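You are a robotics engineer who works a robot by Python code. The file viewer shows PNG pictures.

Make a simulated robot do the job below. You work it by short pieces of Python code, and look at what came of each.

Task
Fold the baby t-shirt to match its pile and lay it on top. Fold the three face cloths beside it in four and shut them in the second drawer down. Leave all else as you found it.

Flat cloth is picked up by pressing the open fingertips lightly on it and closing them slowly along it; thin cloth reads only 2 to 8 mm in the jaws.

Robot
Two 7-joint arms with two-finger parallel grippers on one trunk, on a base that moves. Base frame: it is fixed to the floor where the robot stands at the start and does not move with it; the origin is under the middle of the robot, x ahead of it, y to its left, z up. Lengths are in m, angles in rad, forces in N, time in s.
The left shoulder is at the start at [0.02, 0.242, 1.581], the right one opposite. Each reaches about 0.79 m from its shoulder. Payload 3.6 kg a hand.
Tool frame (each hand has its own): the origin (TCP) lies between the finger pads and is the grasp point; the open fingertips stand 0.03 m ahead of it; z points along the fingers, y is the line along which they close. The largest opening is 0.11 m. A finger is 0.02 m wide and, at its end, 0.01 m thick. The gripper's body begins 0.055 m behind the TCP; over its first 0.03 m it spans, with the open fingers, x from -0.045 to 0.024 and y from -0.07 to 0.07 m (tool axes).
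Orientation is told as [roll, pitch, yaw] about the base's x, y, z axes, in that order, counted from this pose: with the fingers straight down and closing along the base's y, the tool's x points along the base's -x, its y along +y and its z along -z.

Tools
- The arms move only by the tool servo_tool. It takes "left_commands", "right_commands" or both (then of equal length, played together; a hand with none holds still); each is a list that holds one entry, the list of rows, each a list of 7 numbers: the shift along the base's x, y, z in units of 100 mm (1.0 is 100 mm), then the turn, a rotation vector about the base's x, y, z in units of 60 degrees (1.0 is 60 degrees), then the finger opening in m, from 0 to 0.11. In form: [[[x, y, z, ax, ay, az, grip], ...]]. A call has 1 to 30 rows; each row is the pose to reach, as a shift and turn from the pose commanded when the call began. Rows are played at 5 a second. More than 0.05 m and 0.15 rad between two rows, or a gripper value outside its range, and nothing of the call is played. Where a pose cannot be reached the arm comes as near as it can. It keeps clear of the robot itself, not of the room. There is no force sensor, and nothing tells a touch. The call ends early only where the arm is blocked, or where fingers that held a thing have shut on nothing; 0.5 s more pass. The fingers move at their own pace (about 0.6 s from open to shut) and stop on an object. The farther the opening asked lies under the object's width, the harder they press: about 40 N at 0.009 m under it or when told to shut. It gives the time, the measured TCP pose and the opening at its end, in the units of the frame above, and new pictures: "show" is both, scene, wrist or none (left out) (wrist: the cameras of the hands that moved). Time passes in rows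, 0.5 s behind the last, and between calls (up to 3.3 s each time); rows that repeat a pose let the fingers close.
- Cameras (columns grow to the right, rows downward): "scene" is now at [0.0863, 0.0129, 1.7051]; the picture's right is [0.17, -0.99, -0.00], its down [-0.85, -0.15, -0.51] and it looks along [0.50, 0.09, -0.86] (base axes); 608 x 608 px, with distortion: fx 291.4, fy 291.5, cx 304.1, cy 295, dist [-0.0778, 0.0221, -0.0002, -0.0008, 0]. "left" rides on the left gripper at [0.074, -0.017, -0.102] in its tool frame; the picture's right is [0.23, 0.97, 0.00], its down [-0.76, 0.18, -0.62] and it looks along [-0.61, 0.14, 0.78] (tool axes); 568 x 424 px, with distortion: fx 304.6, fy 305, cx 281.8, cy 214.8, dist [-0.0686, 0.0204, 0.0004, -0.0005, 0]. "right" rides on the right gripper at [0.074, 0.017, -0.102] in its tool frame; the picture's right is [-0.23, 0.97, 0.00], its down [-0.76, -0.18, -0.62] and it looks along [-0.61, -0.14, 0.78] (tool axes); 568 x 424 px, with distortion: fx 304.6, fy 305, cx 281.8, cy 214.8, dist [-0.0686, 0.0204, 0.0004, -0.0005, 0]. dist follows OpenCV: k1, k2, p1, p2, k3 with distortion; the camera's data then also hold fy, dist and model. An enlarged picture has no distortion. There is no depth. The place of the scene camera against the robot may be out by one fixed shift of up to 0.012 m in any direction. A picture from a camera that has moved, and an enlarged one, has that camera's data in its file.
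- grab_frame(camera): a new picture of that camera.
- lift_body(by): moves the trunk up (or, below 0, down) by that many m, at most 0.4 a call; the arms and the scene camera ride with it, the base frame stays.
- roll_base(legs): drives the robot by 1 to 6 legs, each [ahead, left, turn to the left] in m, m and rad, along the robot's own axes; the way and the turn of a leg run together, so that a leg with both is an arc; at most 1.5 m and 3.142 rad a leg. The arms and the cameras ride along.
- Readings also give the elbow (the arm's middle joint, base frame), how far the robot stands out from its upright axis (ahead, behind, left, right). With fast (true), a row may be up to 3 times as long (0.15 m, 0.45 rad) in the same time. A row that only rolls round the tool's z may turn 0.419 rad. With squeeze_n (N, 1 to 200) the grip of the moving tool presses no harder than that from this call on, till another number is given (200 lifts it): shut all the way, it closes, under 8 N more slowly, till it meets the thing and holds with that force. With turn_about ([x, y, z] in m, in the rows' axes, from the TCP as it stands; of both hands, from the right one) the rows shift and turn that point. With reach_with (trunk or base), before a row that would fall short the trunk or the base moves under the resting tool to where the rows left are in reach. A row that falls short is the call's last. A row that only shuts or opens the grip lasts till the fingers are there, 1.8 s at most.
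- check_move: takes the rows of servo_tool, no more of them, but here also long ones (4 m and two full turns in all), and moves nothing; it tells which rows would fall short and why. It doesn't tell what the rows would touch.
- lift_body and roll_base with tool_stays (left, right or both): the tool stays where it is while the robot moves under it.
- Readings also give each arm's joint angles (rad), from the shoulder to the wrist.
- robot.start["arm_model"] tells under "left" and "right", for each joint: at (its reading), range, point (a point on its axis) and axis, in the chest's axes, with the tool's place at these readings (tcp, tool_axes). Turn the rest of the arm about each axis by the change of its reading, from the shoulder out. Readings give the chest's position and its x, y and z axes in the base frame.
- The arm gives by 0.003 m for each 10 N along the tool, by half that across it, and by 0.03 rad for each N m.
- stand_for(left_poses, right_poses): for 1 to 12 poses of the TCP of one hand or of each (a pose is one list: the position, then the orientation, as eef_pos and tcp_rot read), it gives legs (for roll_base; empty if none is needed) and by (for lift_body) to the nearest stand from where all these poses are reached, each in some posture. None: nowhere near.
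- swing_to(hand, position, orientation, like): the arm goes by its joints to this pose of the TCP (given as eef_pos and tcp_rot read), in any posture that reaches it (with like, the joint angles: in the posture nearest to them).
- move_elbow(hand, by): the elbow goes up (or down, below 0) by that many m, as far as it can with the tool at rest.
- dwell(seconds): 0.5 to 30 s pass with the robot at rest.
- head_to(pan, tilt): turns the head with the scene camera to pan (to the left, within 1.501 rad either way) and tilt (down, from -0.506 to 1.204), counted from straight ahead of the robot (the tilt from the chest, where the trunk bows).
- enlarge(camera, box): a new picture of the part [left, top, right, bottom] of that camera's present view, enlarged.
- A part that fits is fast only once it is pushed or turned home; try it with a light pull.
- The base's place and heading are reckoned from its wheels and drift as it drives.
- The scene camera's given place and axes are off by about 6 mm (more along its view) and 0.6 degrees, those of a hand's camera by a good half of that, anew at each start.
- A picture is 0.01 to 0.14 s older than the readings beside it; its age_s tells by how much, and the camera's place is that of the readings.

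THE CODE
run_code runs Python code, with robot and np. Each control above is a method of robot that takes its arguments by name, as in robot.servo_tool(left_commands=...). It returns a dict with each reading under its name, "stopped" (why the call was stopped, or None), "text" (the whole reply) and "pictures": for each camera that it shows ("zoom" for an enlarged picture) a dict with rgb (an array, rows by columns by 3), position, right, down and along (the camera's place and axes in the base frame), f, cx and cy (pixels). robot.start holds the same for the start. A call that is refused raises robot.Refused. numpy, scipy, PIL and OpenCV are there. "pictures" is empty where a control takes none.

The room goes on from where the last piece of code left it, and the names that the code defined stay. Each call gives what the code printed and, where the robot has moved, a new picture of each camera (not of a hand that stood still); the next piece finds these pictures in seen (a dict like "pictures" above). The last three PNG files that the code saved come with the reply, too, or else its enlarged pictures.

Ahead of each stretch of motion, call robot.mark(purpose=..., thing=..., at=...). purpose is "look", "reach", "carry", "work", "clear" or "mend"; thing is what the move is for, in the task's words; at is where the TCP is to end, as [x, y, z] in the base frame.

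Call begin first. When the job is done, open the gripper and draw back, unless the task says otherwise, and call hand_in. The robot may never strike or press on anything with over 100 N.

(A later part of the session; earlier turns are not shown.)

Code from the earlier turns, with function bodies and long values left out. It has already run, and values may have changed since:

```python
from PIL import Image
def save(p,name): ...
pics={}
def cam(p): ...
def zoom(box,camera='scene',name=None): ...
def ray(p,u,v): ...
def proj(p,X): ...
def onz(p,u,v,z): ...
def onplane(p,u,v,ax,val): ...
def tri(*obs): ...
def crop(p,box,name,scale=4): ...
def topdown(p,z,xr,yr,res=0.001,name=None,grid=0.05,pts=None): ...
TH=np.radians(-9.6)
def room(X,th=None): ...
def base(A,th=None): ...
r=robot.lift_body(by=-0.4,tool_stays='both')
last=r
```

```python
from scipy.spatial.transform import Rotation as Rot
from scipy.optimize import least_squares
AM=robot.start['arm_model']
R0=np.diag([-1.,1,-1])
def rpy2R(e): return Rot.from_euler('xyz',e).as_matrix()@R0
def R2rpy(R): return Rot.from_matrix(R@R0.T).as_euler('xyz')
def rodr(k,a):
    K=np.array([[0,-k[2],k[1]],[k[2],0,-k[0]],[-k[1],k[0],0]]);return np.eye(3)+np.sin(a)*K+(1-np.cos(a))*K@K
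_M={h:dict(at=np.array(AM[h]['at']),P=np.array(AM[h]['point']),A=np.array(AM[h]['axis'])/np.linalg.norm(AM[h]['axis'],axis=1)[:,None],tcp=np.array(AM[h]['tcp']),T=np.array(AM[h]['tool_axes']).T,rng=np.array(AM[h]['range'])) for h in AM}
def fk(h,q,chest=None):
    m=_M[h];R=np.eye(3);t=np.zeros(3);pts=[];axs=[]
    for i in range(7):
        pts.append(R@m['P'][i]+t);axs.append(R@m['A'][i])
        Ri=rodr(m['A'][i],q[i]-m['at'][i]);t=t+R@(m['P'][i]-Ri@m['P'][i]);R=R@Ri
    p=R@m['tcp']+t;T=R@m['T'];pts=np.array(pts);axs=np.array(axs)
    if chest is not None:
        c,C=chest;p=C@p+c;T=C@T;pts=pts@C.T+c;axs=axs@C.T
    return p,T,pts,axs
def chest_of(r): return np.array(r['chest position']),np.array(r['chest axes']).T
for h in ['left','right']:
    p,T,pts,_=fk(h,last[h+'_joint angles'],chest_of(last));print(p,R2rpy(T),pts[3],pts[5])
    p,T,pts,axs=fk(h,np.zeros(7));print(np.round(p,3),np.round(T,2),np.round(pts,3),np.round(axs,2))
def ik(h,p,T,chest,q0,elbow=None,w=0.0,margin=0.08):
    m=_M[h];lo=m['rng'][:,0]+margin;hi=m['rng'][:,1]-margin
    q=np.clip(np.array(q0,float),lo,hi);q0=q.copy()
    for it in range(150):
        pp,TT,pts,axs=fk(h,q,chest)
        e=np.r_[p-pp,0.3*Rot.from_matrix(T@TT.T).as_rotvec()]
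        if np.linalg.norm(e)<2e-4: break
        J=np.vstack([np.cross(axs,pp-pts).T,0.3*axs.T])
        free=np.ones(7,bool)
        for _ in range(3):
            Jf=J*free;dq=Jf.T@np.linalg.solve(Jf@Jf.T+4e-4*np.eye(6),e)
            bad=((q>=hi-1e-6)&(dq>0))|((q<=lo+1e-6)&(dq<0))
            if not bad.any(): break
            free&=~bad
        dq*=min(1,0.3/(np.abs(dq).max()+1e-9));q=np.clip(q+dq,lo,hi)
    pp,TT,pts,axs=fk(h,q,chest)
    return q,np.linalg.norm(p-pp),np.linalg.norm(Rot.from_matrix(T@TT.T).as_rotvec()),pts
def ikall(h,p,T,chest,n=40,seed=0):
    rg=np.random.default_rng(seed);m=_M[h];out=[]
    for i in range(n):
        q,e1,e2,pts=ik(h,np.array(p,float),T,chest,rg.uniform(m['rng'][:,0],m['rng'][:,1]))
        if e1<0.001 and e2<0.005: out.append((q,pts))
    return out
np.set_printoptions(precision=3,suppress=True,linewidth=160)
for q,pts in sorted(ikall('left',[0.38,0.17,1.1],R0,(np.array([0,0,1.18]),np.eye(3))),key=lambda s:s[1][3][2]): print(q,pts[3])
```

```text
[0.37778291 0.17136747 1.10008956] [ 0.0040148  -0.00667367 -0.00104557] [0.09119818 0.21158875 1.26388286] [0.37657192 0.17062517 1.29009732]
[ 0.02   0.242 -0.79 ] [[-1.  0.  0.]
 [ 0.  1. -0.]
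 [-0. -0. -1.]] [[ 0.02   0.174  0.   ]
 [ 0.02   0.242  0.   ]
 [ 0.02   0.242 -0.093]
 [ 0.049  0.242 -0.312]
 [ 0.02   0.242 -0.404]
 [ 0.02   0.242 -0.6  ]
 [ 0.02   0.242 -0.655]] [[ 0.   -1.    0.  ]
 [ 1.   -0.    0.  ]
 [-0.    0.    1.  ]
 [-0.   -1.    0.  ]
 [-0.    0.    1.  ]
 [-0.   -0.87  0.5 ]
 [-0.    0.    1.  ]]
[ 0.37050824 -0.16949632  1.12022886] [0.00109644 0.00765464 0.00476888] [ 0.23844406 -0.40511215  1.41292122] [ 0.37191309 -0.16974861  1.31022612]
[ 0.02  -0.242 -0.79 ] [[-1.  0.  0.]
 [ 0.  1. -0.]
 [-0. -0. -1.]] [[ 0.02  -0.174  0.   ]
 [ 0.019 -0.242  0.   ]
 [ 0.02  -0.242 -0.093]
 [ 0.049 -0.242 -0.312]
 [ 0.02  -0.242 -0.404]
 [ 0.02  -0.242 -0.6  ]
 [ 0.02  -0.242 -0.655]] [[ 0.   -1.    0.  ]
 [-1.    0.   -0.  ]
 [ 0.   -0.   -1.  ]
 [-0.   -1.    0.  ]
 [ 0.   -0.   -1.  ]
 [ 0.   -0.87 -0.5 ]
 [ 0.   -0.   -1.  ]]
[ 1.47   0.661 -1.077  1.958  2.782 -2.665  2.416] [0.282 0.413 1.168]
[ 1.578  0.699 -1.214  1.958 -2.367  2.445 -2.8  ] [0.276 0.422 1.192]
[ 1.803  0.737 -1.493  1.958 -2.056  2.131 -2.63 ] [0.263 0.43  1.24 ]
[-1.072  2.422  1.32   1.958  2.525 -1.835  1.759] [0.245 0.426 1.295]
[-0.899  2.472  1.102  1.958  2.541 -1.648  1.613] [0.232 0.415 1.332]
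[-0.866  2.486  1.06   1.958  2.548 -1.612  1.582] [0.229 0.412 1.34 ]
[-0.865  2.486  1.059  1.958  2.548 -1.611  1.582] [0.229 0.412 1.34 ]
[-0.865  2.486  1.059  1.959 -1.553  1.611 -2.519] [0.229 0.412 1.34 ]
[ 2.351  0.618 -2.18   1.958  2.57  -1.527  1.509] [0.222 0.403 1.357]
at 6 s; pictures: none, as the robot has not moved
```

```python
def brief(r):
    global last
    last=r
    print('t',r['time_s'],'stopped',r['stopped'])
    for h in ['left','right']:
        print(' ',h,r[h+'_eef_pos'],r[h+'_tcp_rot'],'w',r[h+'_gripper_width'],'q',r[h+'_joint angles'],'el',r[h+'_elbow'])
    known=('time_s','left_eef','left_tcp','left_grip','left_joint','left_elbow','right_eef','right_tcp','right_grip','right_joint','right_elbow')
    for l in r['text'].split('\n'):
        if not l.startswith(known): print('   ',l)
r=robot.move_elbow(hand='left',by=0.16);brief(r)
if r['left_elbow'][2]>1.36:
    r=robot.lift_body(by=-0.39,tool_stays='both');brief(r)
```

```text
t 8.7 stopped None
  left [0.3781, 0.1727, 1.0996] [0.005, -0.012, -0.004] w 0.11 q [1.026, 0.614, -1.731, 1.627, 1.426, -1.358, 1.55] el [0.2501, 0.398, 1.421]
  right [0.3707, -0.1696, 1.1196] [0.002, 0.007, 0.007] w 0.11 q [0.96, 0.644, -1.595, 1.7, -2.555, 1.503, -2.436] el [0.2387, -0.4062, 1.4119]
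    trunk travel left (down, up): [-0.678, 0.085]
    robot x, y, heading: [0.002, 0.0032, -0.001]
    stands out: [0.43, 0.27, 0.47, 0.47]
    chest position: [0.0013, -0.0002, 1.5655]
    chest axes: [[1.0, 0.0001, -0.0022], [-0.0001, 1.0, 0.0], [0.0022, 0.0, 1.0]]
    head pan, tilt: [0.749, 0.798]
t 15.0 stopped None
  left [0.3789, 0.1725, 1.1006] [0.004, -0.012, -0.004] w 0.11 q [2.098, 0.813, -1.569, 2.183, 2.594, -2.018, 2.051] el [0.296, 0.4478, 1.2598]
  right [0.3708, -0.1695, 1.1203] [0.0, 0.007, 0.005] w 0.11 q [1.892, 0.771, -1.262, 2.168, -2.089, 2.344, -2.552] el [0.3141, -0.4392, 1.223]
    trunk travel left (down, up): [-0.288, 0.475]
    robot x, y, heading: [0.002, 0.0032, -0.001]
    stands out: [0.44, 0.27, 0.51, 0.51]
    chest position: [0.057, 0.0, 1.1772]
    chest axes: [[0.9876, 0.0, -0.1569], [0.0, 1.0, 0.0], [0.1569, 0.0, 0.9876]]
    head pan, tilt: [0.749, 0.798]
at 15 s; pictures: scene
```

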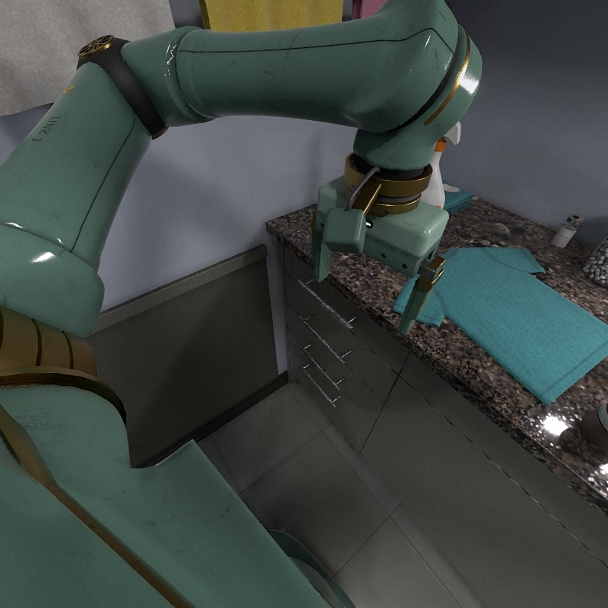

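```python
pics['s4']=seen['scene'];print(cam(pics['s4']))
zoom([240,200,420,420],name='z7');zoom([380,160,608,440],name='z8');zoom([0,0,400,200],name='z9')
```

```text
{'position': array([0.152, 0.064, 1.319]), 'right': array([ 0.681, -0.732, -0.001]), 'down': array([-0.525, -0.488, -0.698]), 'along': array([ 0.51 ,  0.475, -0.717]), 'f': 291.4, 'cx': 304.1, 'cy': 295.0, 'fy': 291.5, 'dist': array([-0.078,  0.022, -0.   , -0.001,  0.   ]), 'model': 'radial', 'age_s': 0.026}
at 15 s; pictures: 044_zoom.png, 045_zoom.png, 046_zoom.png
```

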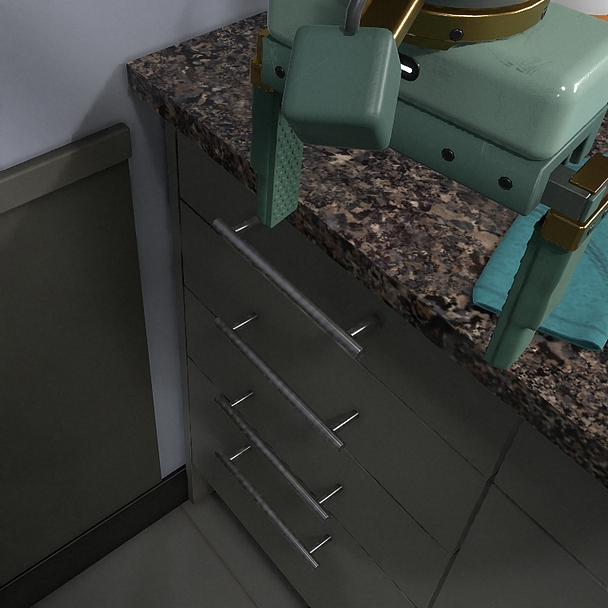

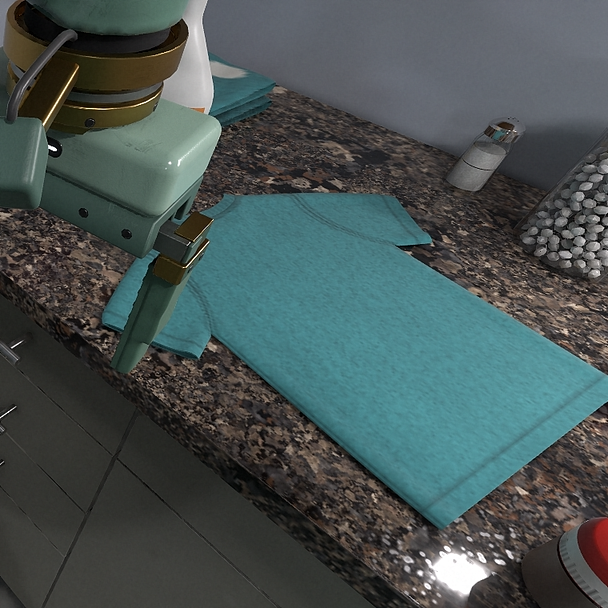

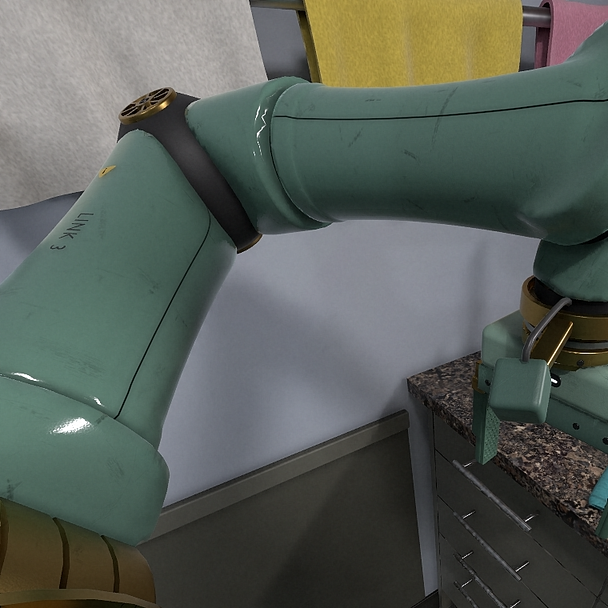

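```python
def T_(n,*obs):
    X,e=tri(*obs);print(n,X,'room',room(X),e);return X
T_('counter corner',(pics['z6'],340,45),(pics['z7'],127,62))
T_('hem near',(pics['z4'],332,504),(pics['z8'],443,528))
T_('sleeve far low',(pics['z4'],396,143),(pics['z8'],433,244))
T_('sleeve far top',(pics['z4'],365,68),(pics['z8'],394,194))
T_('sleeve near low',(pics['z4'],116,304),(pics['z8'],199,358))
T_('pile far right top',(pics['z3'],473,268),(pics['z8'],277,83))
T_('h4 right end',(pics['z6'],451,334),(pics['z7'],317,566))
T_('h1 left end',(pics['z6'],393,140),(pics['z7'],216,222))
T_('h4 post base',(pics['z6'],460,317),(pics['z7'],330,537))
T_('h2 right end',(pics['zl2'],232,213),(pics['z7'],342,446),(pics['zr2'],428,215))
T_('rail at yellow near edge',(pics['z1'],431,229),(pics['z9'],302,5))
T_('rail at yellow far edge',(pics['z2'],179,246),(pics['z9'],522,16))
T_('rail at pink near edge',(pics['z2'],219,235),(pics['z9'],550,19))
T_('salt top',(pics['z5'],*proj(pics['z5'],[1.105,-0.017,0.91])[0]),(pics['z8'],508,125))
```

```text
counter corner [0.57  0.594 0.909] room [0.463 0.681 0.909] [0.0026, 0.0026]
hem near [ 0.51  -0.083  0.924] room [0.517 0.003 0.924] [0.001, 0.001]
sleeve far low [ 0.859 -0.01   0.912] room [0.849 0.133 0.912] [0.0008, 0.0008]
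sleeve far top [0.925 0.044 0.914] room [0.905 0.198 0.914] [0.0011, 0.0011]
sleeve near low [0.536 0.102 0.925] room [0.511 0.19  0.925] [0.0009, 0.0009]
pile far right top [1.049 0.233 0.94 ] room [0.996 0.405 0.94 ] [0.0018, 0.0018]
h4 right end [0.499 0.256 0.414] room [0.45  0.335 0.414] [0.0035, 0.0035]
h1 left end [0.546 0.454 0.803] room [0.463 0.539 0.803] [0.0025, 0.0025]
h4 post base [0.519 0.256 0.459] room [0.469 0.339 0.459] [0.0027, 0.0027]
h2 right end [0.53  0.263 0.643] room [0.479 0.348 0.643] [0.0125, 0.0068, 0.0059]
rail at yellow near edge [0.467 0.555 1.352] room [0.368 0.625 1.352] [0.0013, 0.0013]
rail at yellow far edge [0.73  0.509 1.353] room [0.635 0.624 1.353] [0.0024, 0.0024]
rail at pink near edge [0.772 0.498 1.351] room [0.678 0.62  1.351] [0.0017, 0.0017]
salt top [ 1.007 -0.01   0.988] room [0.994 0.158 0.988] [0.0003, 0.0003]
at 15 s; pictures: none, as the robot has not moved
```

```python
zoom([240,500,380,608],name='z10')
crop(pics['s0'],(200,390,440,480),'a.png',4)
crop(pics['z10'],(0,0,608,pics['z10']['rgb'].shape[0]),'b.png',1)
for z in [0.15,0.25,0.35]:
    print(z,[np.round(onz(pics['s0'],u,v,z)[:2],3) for u,v in [(250,421),(290,417),(338,425),(370,438),(398,452)]])
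    print(z,[np.round(onz(pics['s4'],u,v,z)[:2],3) for u,v in [(268,528),(285,529),(300,541),(330,573),(353,606)]])
```

```text
0.15 [array([0.221, 0.311]), array([0.275, 0.117]), array([ 0.277, -0.125]), array([ 0.243, -0.287]), array([ 0.201, -0.426])]
0.15 [array([0.137, 0.209]), array([0.172, 0.167]), array([0.183, 0.11 ]), array([ 0.188, -0.009]), array([ 0.178, -0.102])]
0.25 [array([0.212, 0.291]), array([0.262, 0.111]), array([ 0.265, -0.116]), array([ 0.233, -0.268]), array([ 0.193, -0.398])]
0.25 [array([0.138, 0.196]), array([0.171, 0.158]), array([0.18 , 0.106]), array([ 0.185, -0.003]), array([ 0.176, -0.088])]
0.35 [array([0.203, 0.272]), array([0.25 , 0.104]), array([ 0.253, -0.107]), array([ 0.223, -0.249]), array([ 0.186, -0.369])]
0.35 [array([0.139, 0.184]), array([0.169, 0.149]), array([0.177, 0.102]), array([0.182, 0.004]), array([ 0.174, -0.074])]
at 15 s; pictures: a.png, b.png
```

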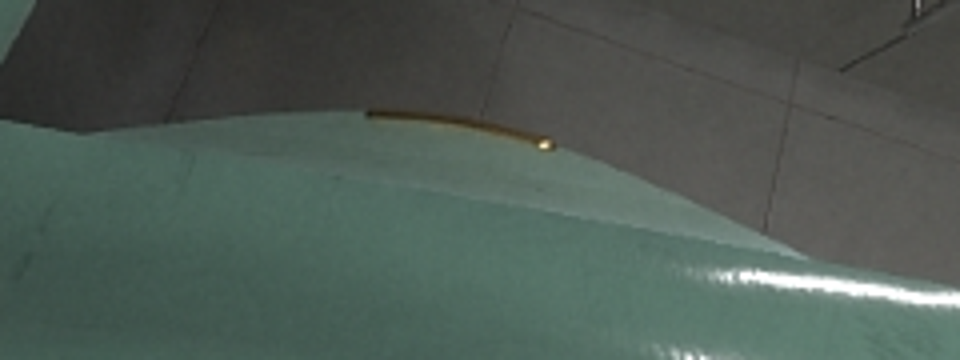

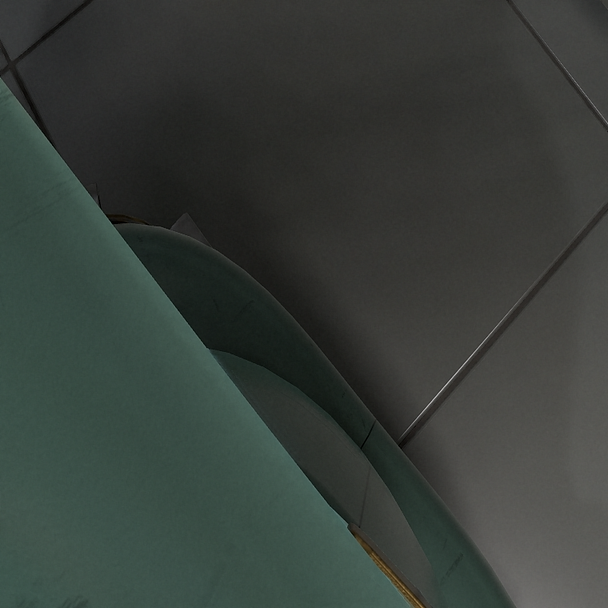

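```python
def leg_to(x,y,th,frm=None):
    x0,y0,t0=last['robot x, y, heading'] if frm is None else frm
    d=th-t0;a=-(t0+d/2);D=np.array([x-x0,y-y0])
    k=1 if abs(d)<1e-4 else (d/2)/np.sin(d/2)
    v=k*np.array([np.cos(a)*D[0]-np.sin(a)*D[1],np.sin(a)*D[0]+np.cos(a)*D[1]])
    return [float(v[0]),float(v[1]),float(d)]
SH=np.radians(-19.2)
p=base([0.22,0.08,0]);L=leg_to(p[0],p[1],SH);print(L)
robot.mark(purpose='reach',thing='baby t-shirt',at=[0.64,0.08,1.10])
r=robot.roll_base(legs=[L]);brief(r)
r=robot.head_to(pan=0.45,tilt=0.55);last=r;pics['s5']=r['pictures']['scene']
```

```text
[0.2195430647157557, 0.07697807532923155, -0.33410321638291124]
t 18.4 stopped None
  left [0.6443, 0.0796, 1.1003] [0.003, -0.012, -0.333] w 0.11 q [2.096, 0.813, -1.571, 2.183, 2.592, -2.018, 2.051] el [0.6549, 0.3671, 1.259]
  right [0.5261, -0.2412, 1.1199] [-0.002, 0.007, -0.325] w 0.11 q [1.89, 0.771, -1.262, 2.168, -2.089, 2.342, -2.552] el [0.3857, -0.4779, 1.2221]
    trunk travel left (down, up): [-0.29, 0.473]
    robot x, y, heading: [0.2318, 0.039, -0.329]
    stands out: [0.44, 0.31, 0.51, 0.51]
    chest position: [0.2842, 0.0207, 1.1771]
    chest axes: [[0.9348, -0.319, -0.1562], [0.323, 0.9464, 0.0], [0.1478, -0.0505, 0.9877]]
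    head pan, tilt: [0.749, 0.798]
at 20 s; pictures: scene, right, left
```

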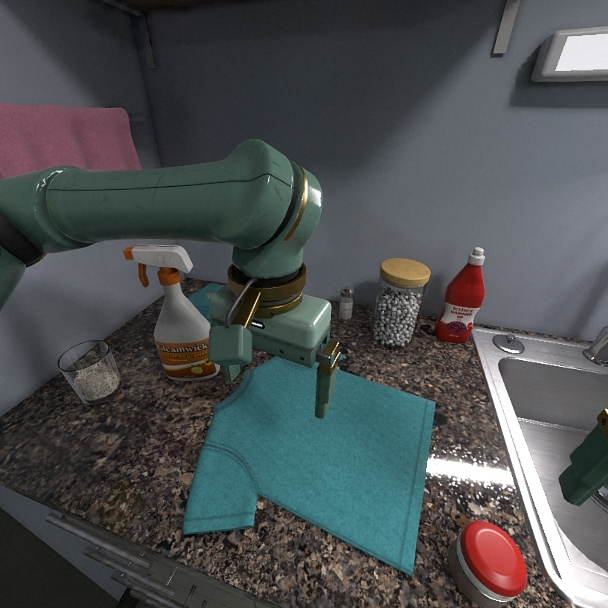

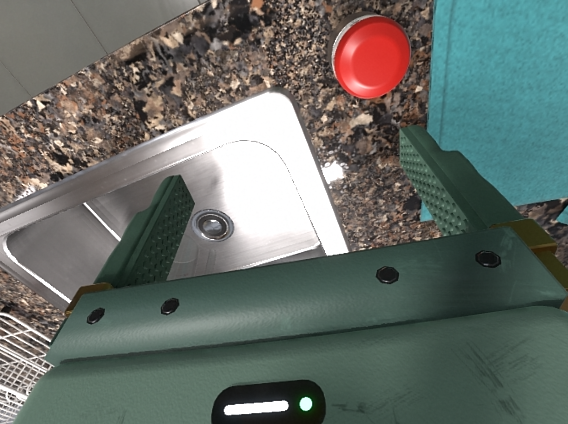

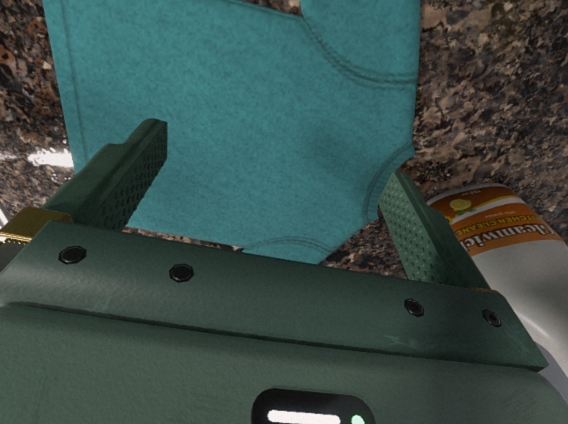

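```python
import os,glob,json
print(sorted(glob.glob('*'))[:80])
pics['l1']=seen['left'];pics['r1']=seen['right']
f=glob.glob('**/003_zoom.png',recursive=True);print(f)
if f:
    im=Image.open(f[0]);print(im.info)
```

```text
['a.png', 'b.png', 'c.png', 'now.json', 'pics', 'printed.txt', 's1.png', 's2.png']
['pics/003_zoom.png']
{}
at 20 s; pictures: none, as the robot has not moved
```

```python
im=Image.open('pics/003_zoom.png');im.load();print(im.info)
# rebuild the camera data of that enlargement by matching it to the start picture
s=pics['s0'];big=np.array(im.convert('RGB'))
def und(p,u,v):
    o,d=ray(p,u,v);return np.array([d@p['right'],d@p['down']])/(d@p['along'])
def zoomcam(p,box,rgb):
    c=np.array([und(p,u,v) for u in (box[0],box[2]) for v in (box[1],box[3])])
    lo,hi=c.min(0),c.max(0);f=608/(hi-lo).max();m=(lo+hi)/2
    return dict(rgb=rgb,position=p['position'],right=p['right'],down=p['down'],along=p['along'],f=f,cx=304-m[0]*f,cy=304-m[1]*f)
t=zoomcam(s,[190,140,410,360],None);print(t['f'],t['cx'],t['cy'])
pics['z0']=zoomcam(s,[210,145,320,255],big);print(cam(pics['z0']))
a=topdown(pics['z0'],0.94,(0.8,1.15),(0.15,0.5),res=0.0006)
b=topdown(pics['z3'],0.94,(0.8,1.15),(0.15,0.5),res=0.0006)
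Image.fromarray(np.clip(np.hstack([a,b])*1.5,0,255).astype(np.uint8)).save('a.png')
im=Image.fromarray(np.clip(big*1.7,0,255).astype(np.uint8)).crop((150,120,470,380)).resize((1280,1040),Image.BICUBIC);im.save('b.png')
im=Image.fromarray(np.clip(pics['z3']['rgb']*1.7,0,255).astype(np.uint8)).crop((130,160,490,410)).resize((1260,875),Image.BICUBIC);im.save('c.png')
```

```text
{}
780.8976413809083 315.0676453958758 429.68983666974566
{'position': array([0.086, 0.013, 1.705]), 'right': array([ 0.17 , -0.985, -0.   ]), 'down': array([-0.85 , -0.147, -0.507]), 'along': array([ 0.499,  0.086, -0.862]), 'f': np.float64(1555.6312157025832), 'cx': np.float64(518.2357895133529), 'cy': np.float64(821.7827149297336)}
at 20 s; pictures: a.png, b.png, c.png
```

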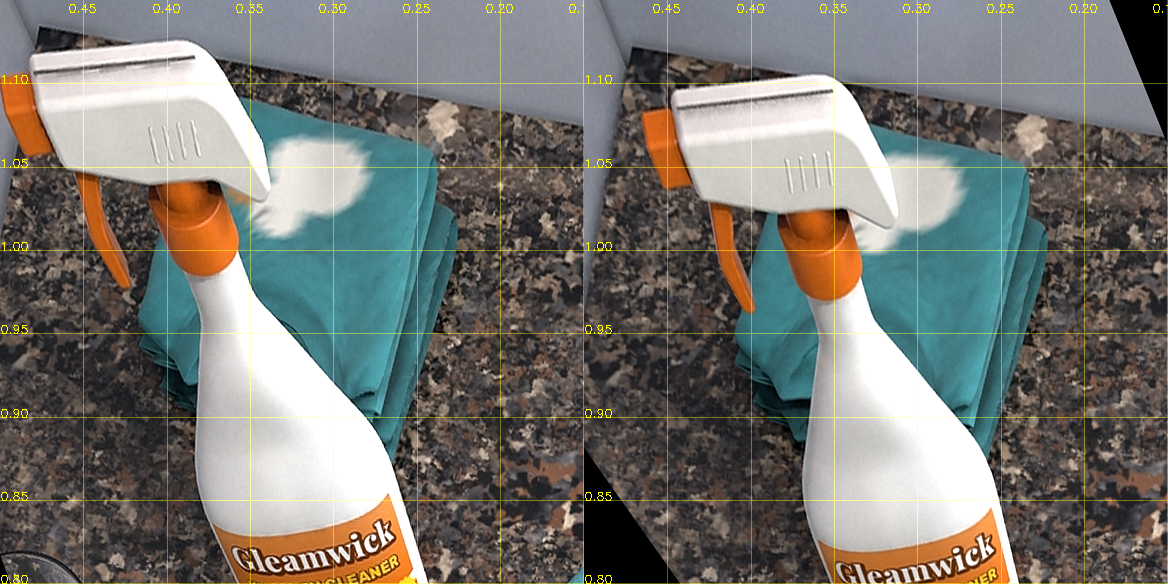

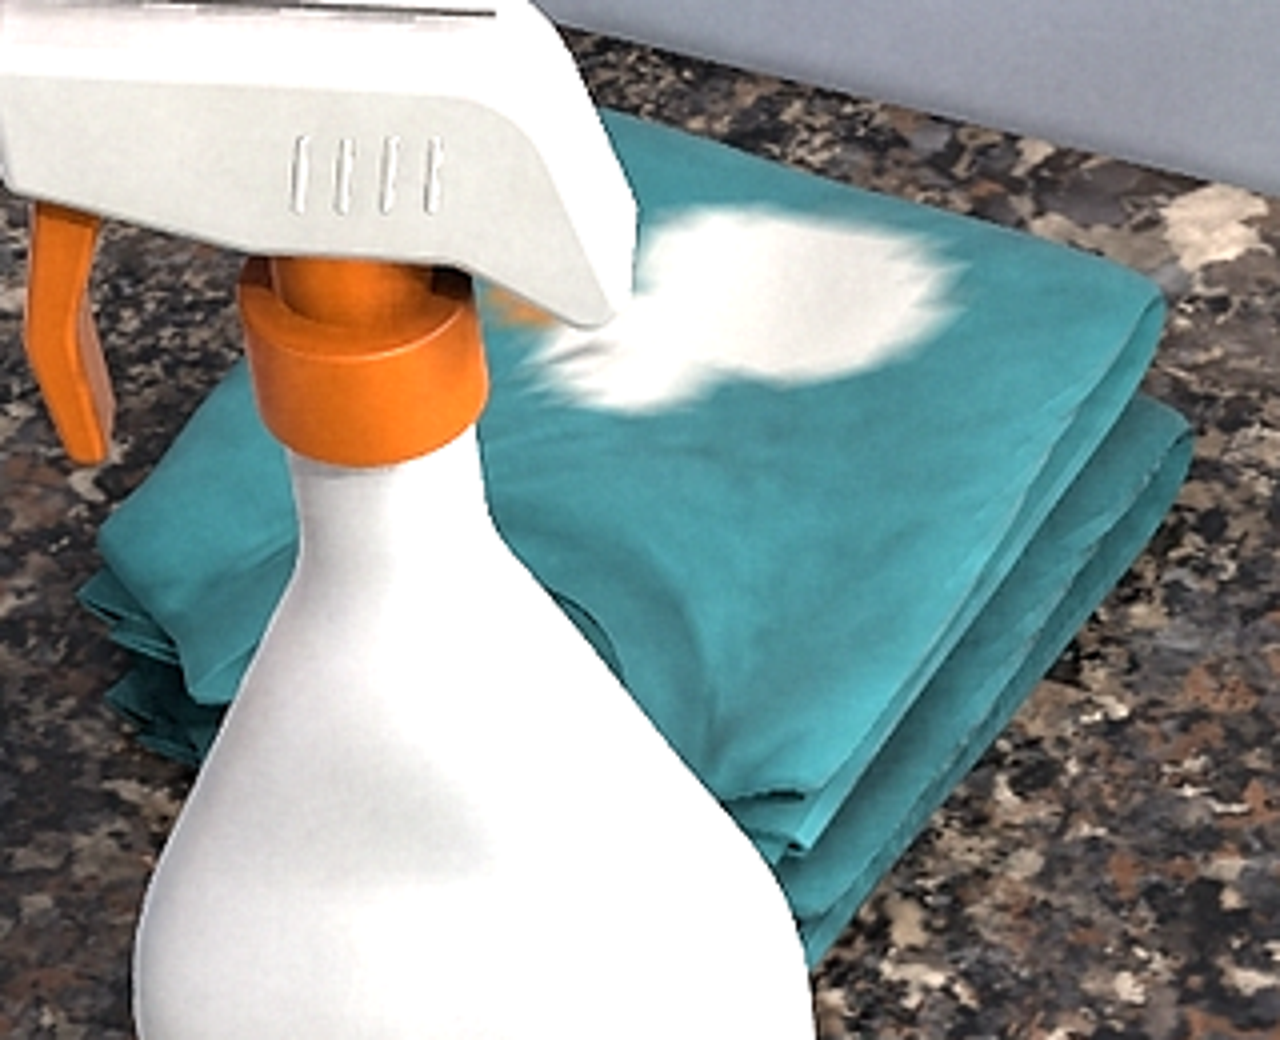

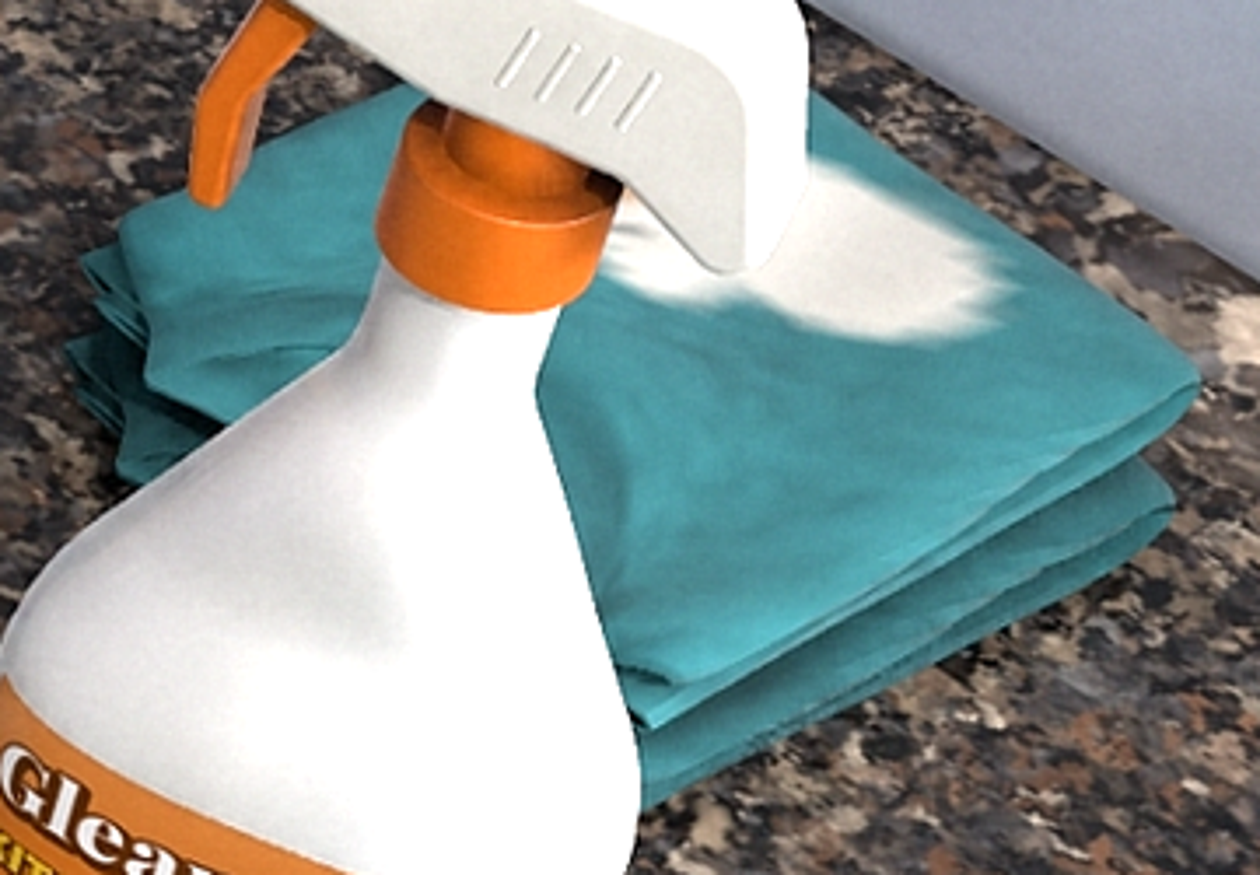

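```python
def rotcam(p,th):
    Rz=Rot.from_euler('z',-th).as_matrix();q=dict(p)
    for k in ['position','right','down','along']: q[k]=Rz@np.array(p[k])
    return q
def td(p,z,xr,yr,th,res=0.001,name=None,gain=1.0,**k):
    q=rotcam(p,th)
    if gain!=1: q['rgb']=np.clip(q['rgb']*gain,0,255).astype(np.uint8)
    return topdown(q,z,xr,yr,res=res,name=name,**k)
zoom([160,310,470,608],name='z11')
a=td(pics['z11'],0.915,(0.4,0.92),(0.0,0.6),SH,res=0.0007,name='a.png')
b=td(pics['l1'],0.915,(0.4,0.92),(0.0,0.6),SH,res=0.0007,name='b.png')
c=td(pics['r1'],0.915,(0.4,0.92),(-0.2,0.4),SH,res=0.0007,name='c.png')
```

```text
at 20 s; pictures: a.png, b.png, c.png
```

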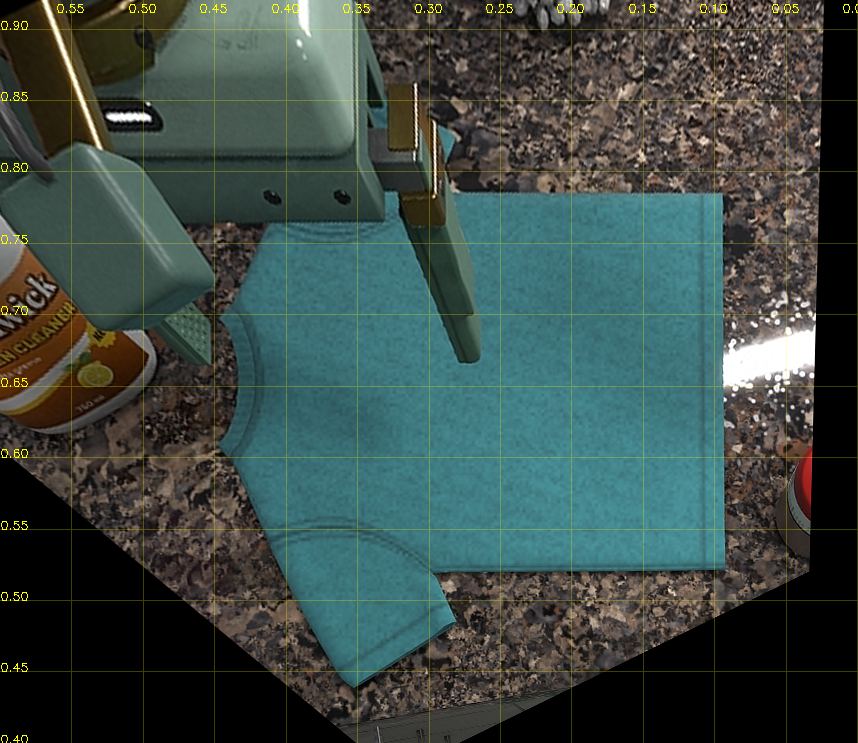

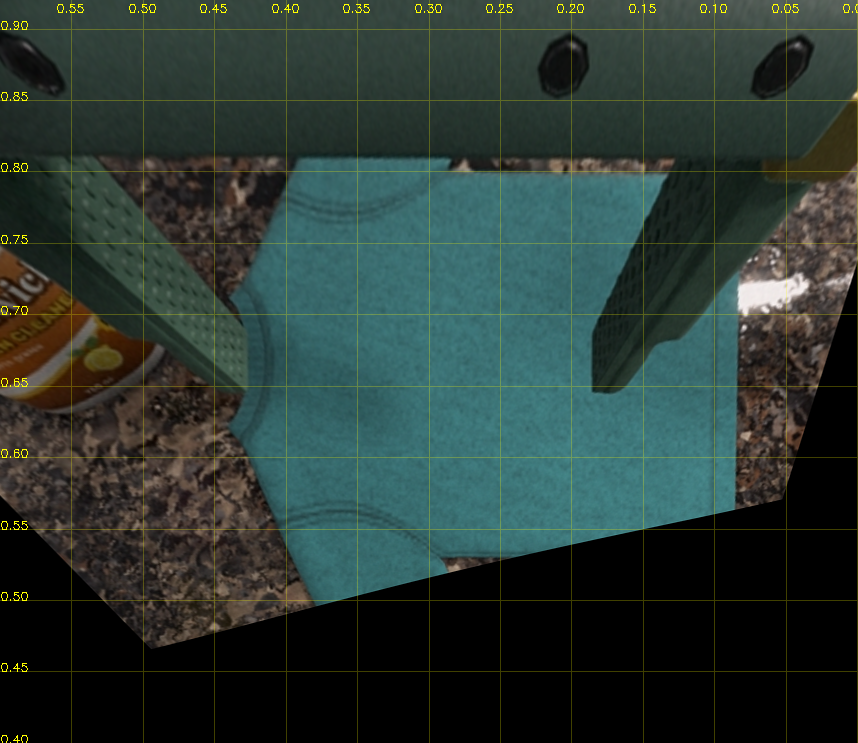

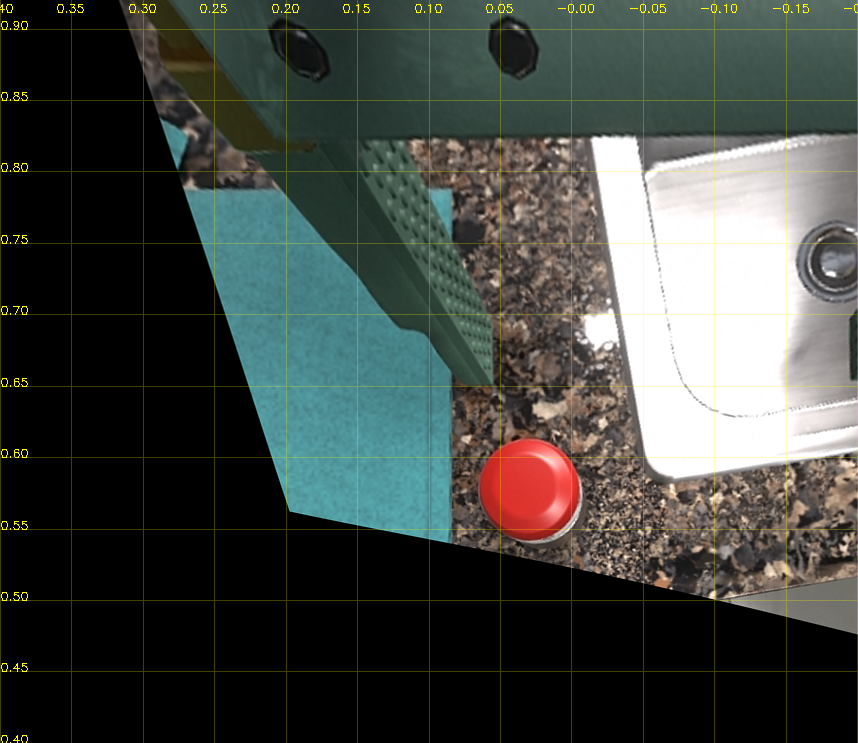

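```python
from scipy.spatial.transform import Slerp
def Rz(a): return Rot.from_euler('z',a).as_matrix()
def Rx(a): return Rot.from_euler('x',a).as_matrix()
def Ry(a): return Rot.from_euler('y',a).as_matrix()
D=np.radians
def S(u,v,z): return base([u,v,z],SH)
def inS(X): return room(X,SH)
def ori(yaw,tu=0,tv=0,th=None):
    # yaw (deg) in frame th; tu: fingers lean to point toward +u; tv: fingers lean to point toward +v
    th=SH if th is None else th
    return Rz(th)@Rx(D(tv))@Ry(-D(tu))@Rz(D(yaw))@R0
cmd={}
def sync(hs=('left','right')):
    for h in hs:
        g=cmd[h][2] if h in cmd else last[h+'_gripper_width']
        cmd[h]=(np.array(last[h+'_eef_pos']),rpy2R(last[h+'_tcp_rot']),g)
sync()
def fill(prev,w):
    return tuple(prev[i] if (i>=len(w) or w[i] is None) else (np.array(w[i],float) if i<2 else w[i]) for i in range(3))
def plan(wps,step=0.035,rstep=0.135):
    # wps: list of dicts {'left':(p,R,g),'right':(p,R,g),'n':rows,'step':m}
    hs=[h for h in ('left','right') if any(h in w for w in wps)]
    cur={h:cmd[h] for h in hs};out={h:[] for h in hs}
    for w in wps:
        tg={h:fill(cur[h],w[h]) if h in w else cur[h] for h in hs}
        n=w.get('n',1)
        for h in hs:
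            n=max(n,int(np.ceil(np.linalg.norm(tg[h][0]-cur[h][0])/w.get('step',step)-1e-6)),int(np.ceil(np.linalg.norm(Rot.from_matrix(tg[h][1]@cur[h][1].T).as_rotvec())/w.get('rstep',rstep)-1e-6)))
        for h in hs:
            rv=Rot.from_matrix(tg[h][1]@cur[h][1].T).as_rotvec()
            for i in range(1,n+1):
                t=i/n;out[h].append((cur[h][0]+(tg[h][0]-cur[h][0])*t,Rot.from_rotvec(rv*t).as_matrix()@cur[h][1],cur[h][2]+(tg[h][2]-cur[h][2])*t))
        cur=tg
    return out
def rows_of(h,poses):
    p0,Rr,_=cmd[h]
    return [[*map(float,(p-p0)*10),*map(float,Rot.from_matrix(R@Rr.T).as_rotvec()/(np.pi/3)),float(np.clip(g,0,0.11))] for p,R,g in poses]
def check(pl):
    kw={h+'_commands':[rows_of(h,pl[h] if len(pl[h])<=30 else [pl[h][i] for i in np.round(np.linspace(0,len(pl[h])-1,30)).astype(int)])] for h in pl}
    r=robot.check_move(**kw);print('check:',r['text']);return r
def sim(pl,every=3,th=None,q0=None,chest=None):
    th=SH if th is None else th;res={}
    for h in pl:
        q=np.array(last[h+'_joint angles']) if q0 is None else np.array(q0[h])
        for i,(p,R,g) in enumerate(pl[h]):
            q,e1,e2,pts=ik(h,p,R,chest_of(last) if chest is None else chest,q,margin=0.03)
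            if i%every==0 or i==len(pl[h])-1 or e1>0.002: print(h[0],i,'tcp',room(p,th),'q',np.round(q,2),'el',room(pts[3],th),'wr',room(pts[5],th),'ERR %.3f %.3f'%(e1,e2) if e1>0.002 or e2>0.01 else '')
        res[h]=q
    return res
def play(pl,show='none',quiet=False,**kw):
    global last
    N=len(next(iter(pl.values())));i=0
    while i<N:
        j=min(N,i+30)
        a={h+'_commands':[rows_of(h,pl[h][i:j])] for h in pl}
        r=robot.servo_tool(**a,show=show if j==N else 'none',**kw);last=r
        for h in pl: cmd[h]=pl[h][j-1]
        bad=r['stopped'] or any(k in r['text'] for k in ('out of reach','blocked','short','shut on nothing'))
        if bad:
            print('!!!',r['stopped'],r['text']);sync(tuple(pl));r['bad']=True;return r
        i=j
    r['bad']=False
    if not quiet:
        for h in pl:
            e=np.array(r[h+'_eef_pos'])-cmd[h][0];er=Rot.from_matrix(rpy2R(r[h+'_tcp_rot'])@cmd[h][1].T).as_rotvec()
            print(h,'t',r['time_s'],'at',room(r[h+'_eef_pos'],FR),'err mm',np.round(room(e,FR)*1000,1),'rot',np.round(er,3),'w',r[h+'_gripper_width'],'q',np.round(r[h+'_joint angles'],2),'el',room(r[h+'_elbow'],FR))
    return r
FR=SH
pl=plan([{'left':(S(0.835,0.318,1.0),ori(-90),0.032),'right':(S(0.775,0.105,1.0),ori(-90),0.032)}])
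sim(pl);check(pl)
pl2=plan([{'left':(S(0.835,0.318,1.0),ori(-90),0.032),'right':(S(0.775,0.105,1.0),ori(-90),0.032)},{'left':(S(0.84,0.318,0.938),),'right':(S(0.775,0.105,0.938),)},{'left':(S(0.73,0.318,1.04),),'right':(S(0.73,0.105,0.98),)},{'left':(S(0.64,0.318,0.95),),'right':(S(0.7,0.105,0.95),)}]);check(pl2);
```

```text
l 0 tcp [0.604 0.29  1.092] q [ 2.03  0.8  -1.54  2.12  2.56 -2.05  1.89] el [0.506 0.56  1.245] wr [0.602 0.289 1.282] 
l 3 tcp [0.667 0.297 1.067] q [ 1.83  0.74 -1.44  1.89  2.45 -2.16  1.39] el [0.526 0.546 1.205] wr [0.665 0.297 1.257] 
l 6 tcp [0.73  0.305 1.042] q [ 1.67  0.64 -1.31  1.62  2.35 -2.26  0.87] el [0.546 0.52  1.167] wr [0.729 0.305 1.232] 
l 9 tcp [0.793 0.313 1.017] q [ 1.55  0.48 -1.14  1.28  2.18 -2.34  0.29] el [0.565 0.477 1.135] wr [0.793 0.313 1.207] 
l 11 tcp [0.835 0.318 1.   ] q [ 1.51  0.33 -1.01  0.98  1.98 -2.34 -0.18] el [0.578 0.435 1.124] wr [0.835 0.318 1.19 ] 
r 0 tcp [ 0.593 -0.041  1.11 ] q [ 1.86  0.72 -1.28  2.11 -2.14  2.33 -2.43] el [ 0.534 -0.311  1.215] wr [ 0.594 -0.041  1.3  ] 
r 3 tcp [ 0.643 -0.002  1.08 ] q [ 1.77  0.56 -1.3   1.91 -2.29  2.31 -2.09] el [ 0.563 -0.268  1.192] wr [ 0.644 -0.002  1.27 ] 
r 6 tcp [0.692 0.038 1.05 ] q [ 1.69  0.39 -1.31  1.66 -2.42  2.29 -1.79] el [ 0.583 -0.22   1.17 ] wr [0.693 0.038 1.24 ] 
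r 9 tcp [0.742 0.078 1.02 ] q [ 1.62  0.21 -1.29  1.35 -2.54  2.26 -1.53] el [ 0.593 -0.163  1.15 ] wr [0.742 0.078 1.21 ] 
r 11 tcp [0.775 0.105 1.   ] q [ 1.59  0.05 -1.27  1.08 -2.61  2.2  -1.37] el [ 0.594 -0.116  1.141] wr [0.775 0.105 1.19 ] 
check: every row is in reach
check: every row is in reach
at 20 s; pictures: scene
```

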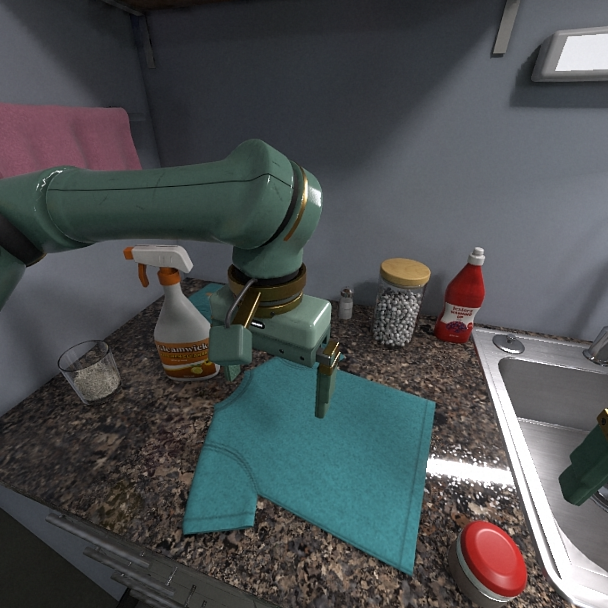

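```python
zoom([100,225,260,385],name='z12');zoom([320,235,500,365],name='z13')
```

```text
at 20 s; pictures: 055_zoom.png, 056_zoom.png
```

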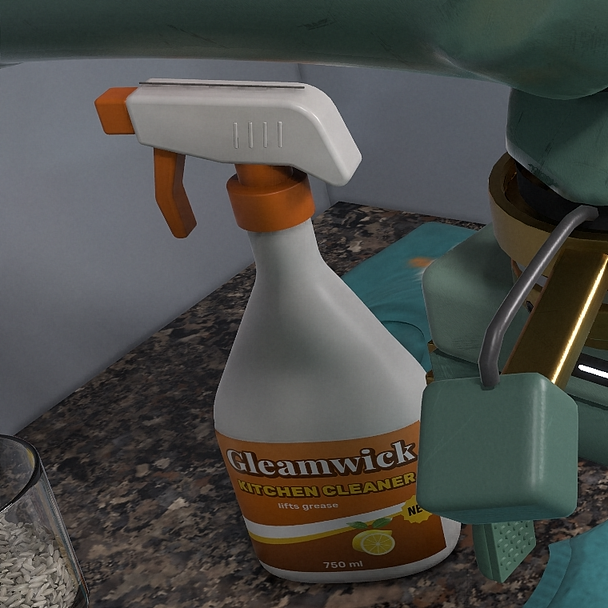

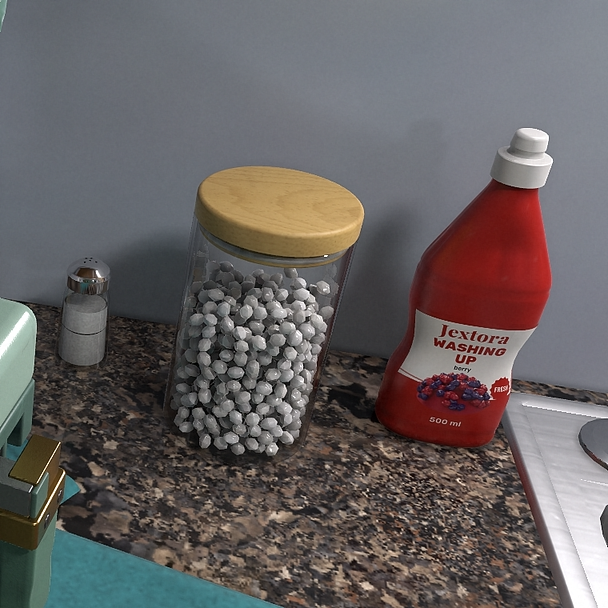

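```python
def T_(n,*obs):
    X,e=tri(*obs);print(n,X,'room',room(X),'S',inS(X),e);return X
T_('head tail',(pics['z3'],341,237),(pics['z12'],343,186))
T_('trigger tip',(pics['z3'],190,217),(pics['z12'],182,237))
T_('line end',(pics['z3'],347,157),(pics['z12'],304,87))
T_('line start',(pics['z3'],219,107),(pics['z12'],139,83))
T_('750',(pics['z3'],172,491),(pics['z12'],343,563))
T_('jar lid',(pics['s0'],386,176),(pics['z13'],281,199))
T_('beak',(pics['z0'],279,196),(pics['z12'],418,262))
print(inS(onz(pics['z12'],470,226,0.945)),inS(onz(pics['z12'],432,222,0.945)))
```

```text
head tail [0.78  0.249 1.141] room [0.728 0.376 1.141] S [0.655 0.491 1.141] [0.0024, 0.0024]
trigger tip [0.773 0.325 1.114] room [0.708 0.449 1.114] S [0.623 0.561 1.114] [0.0033, 0.0033]
line end [0.79  0.262 1.18 ] room [0.735 0.39  1.18 ] S [0.66  0.507 1.18 ] [0.0029, 0.0029]
line start [0.782 0.329 1.181] room [0.716 0.455 1.181] S [0.63  0.568 1.181] [0.0037, 0.0037]
750 [0.756 0.283 0.935] room [0.698 0.405 0.935] S [0.621 0.515 0.935] [0.0049, 0.0049]
jar lid [ 0.927 -0.111  1.099] room [0.933 0.046 1.099] S [0.912 0.201 1.099] [0.0029, 0.0029]
beak [1.025 0.353 0.949] room [0.951 0.519 0.949] S [0.852 0.67  0.949] [0.002, 0.002]
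[0.918 0.678 0.945] [0.91  0.708 0.945]
at 20 s; pictures: none, as the robot has not moved
```

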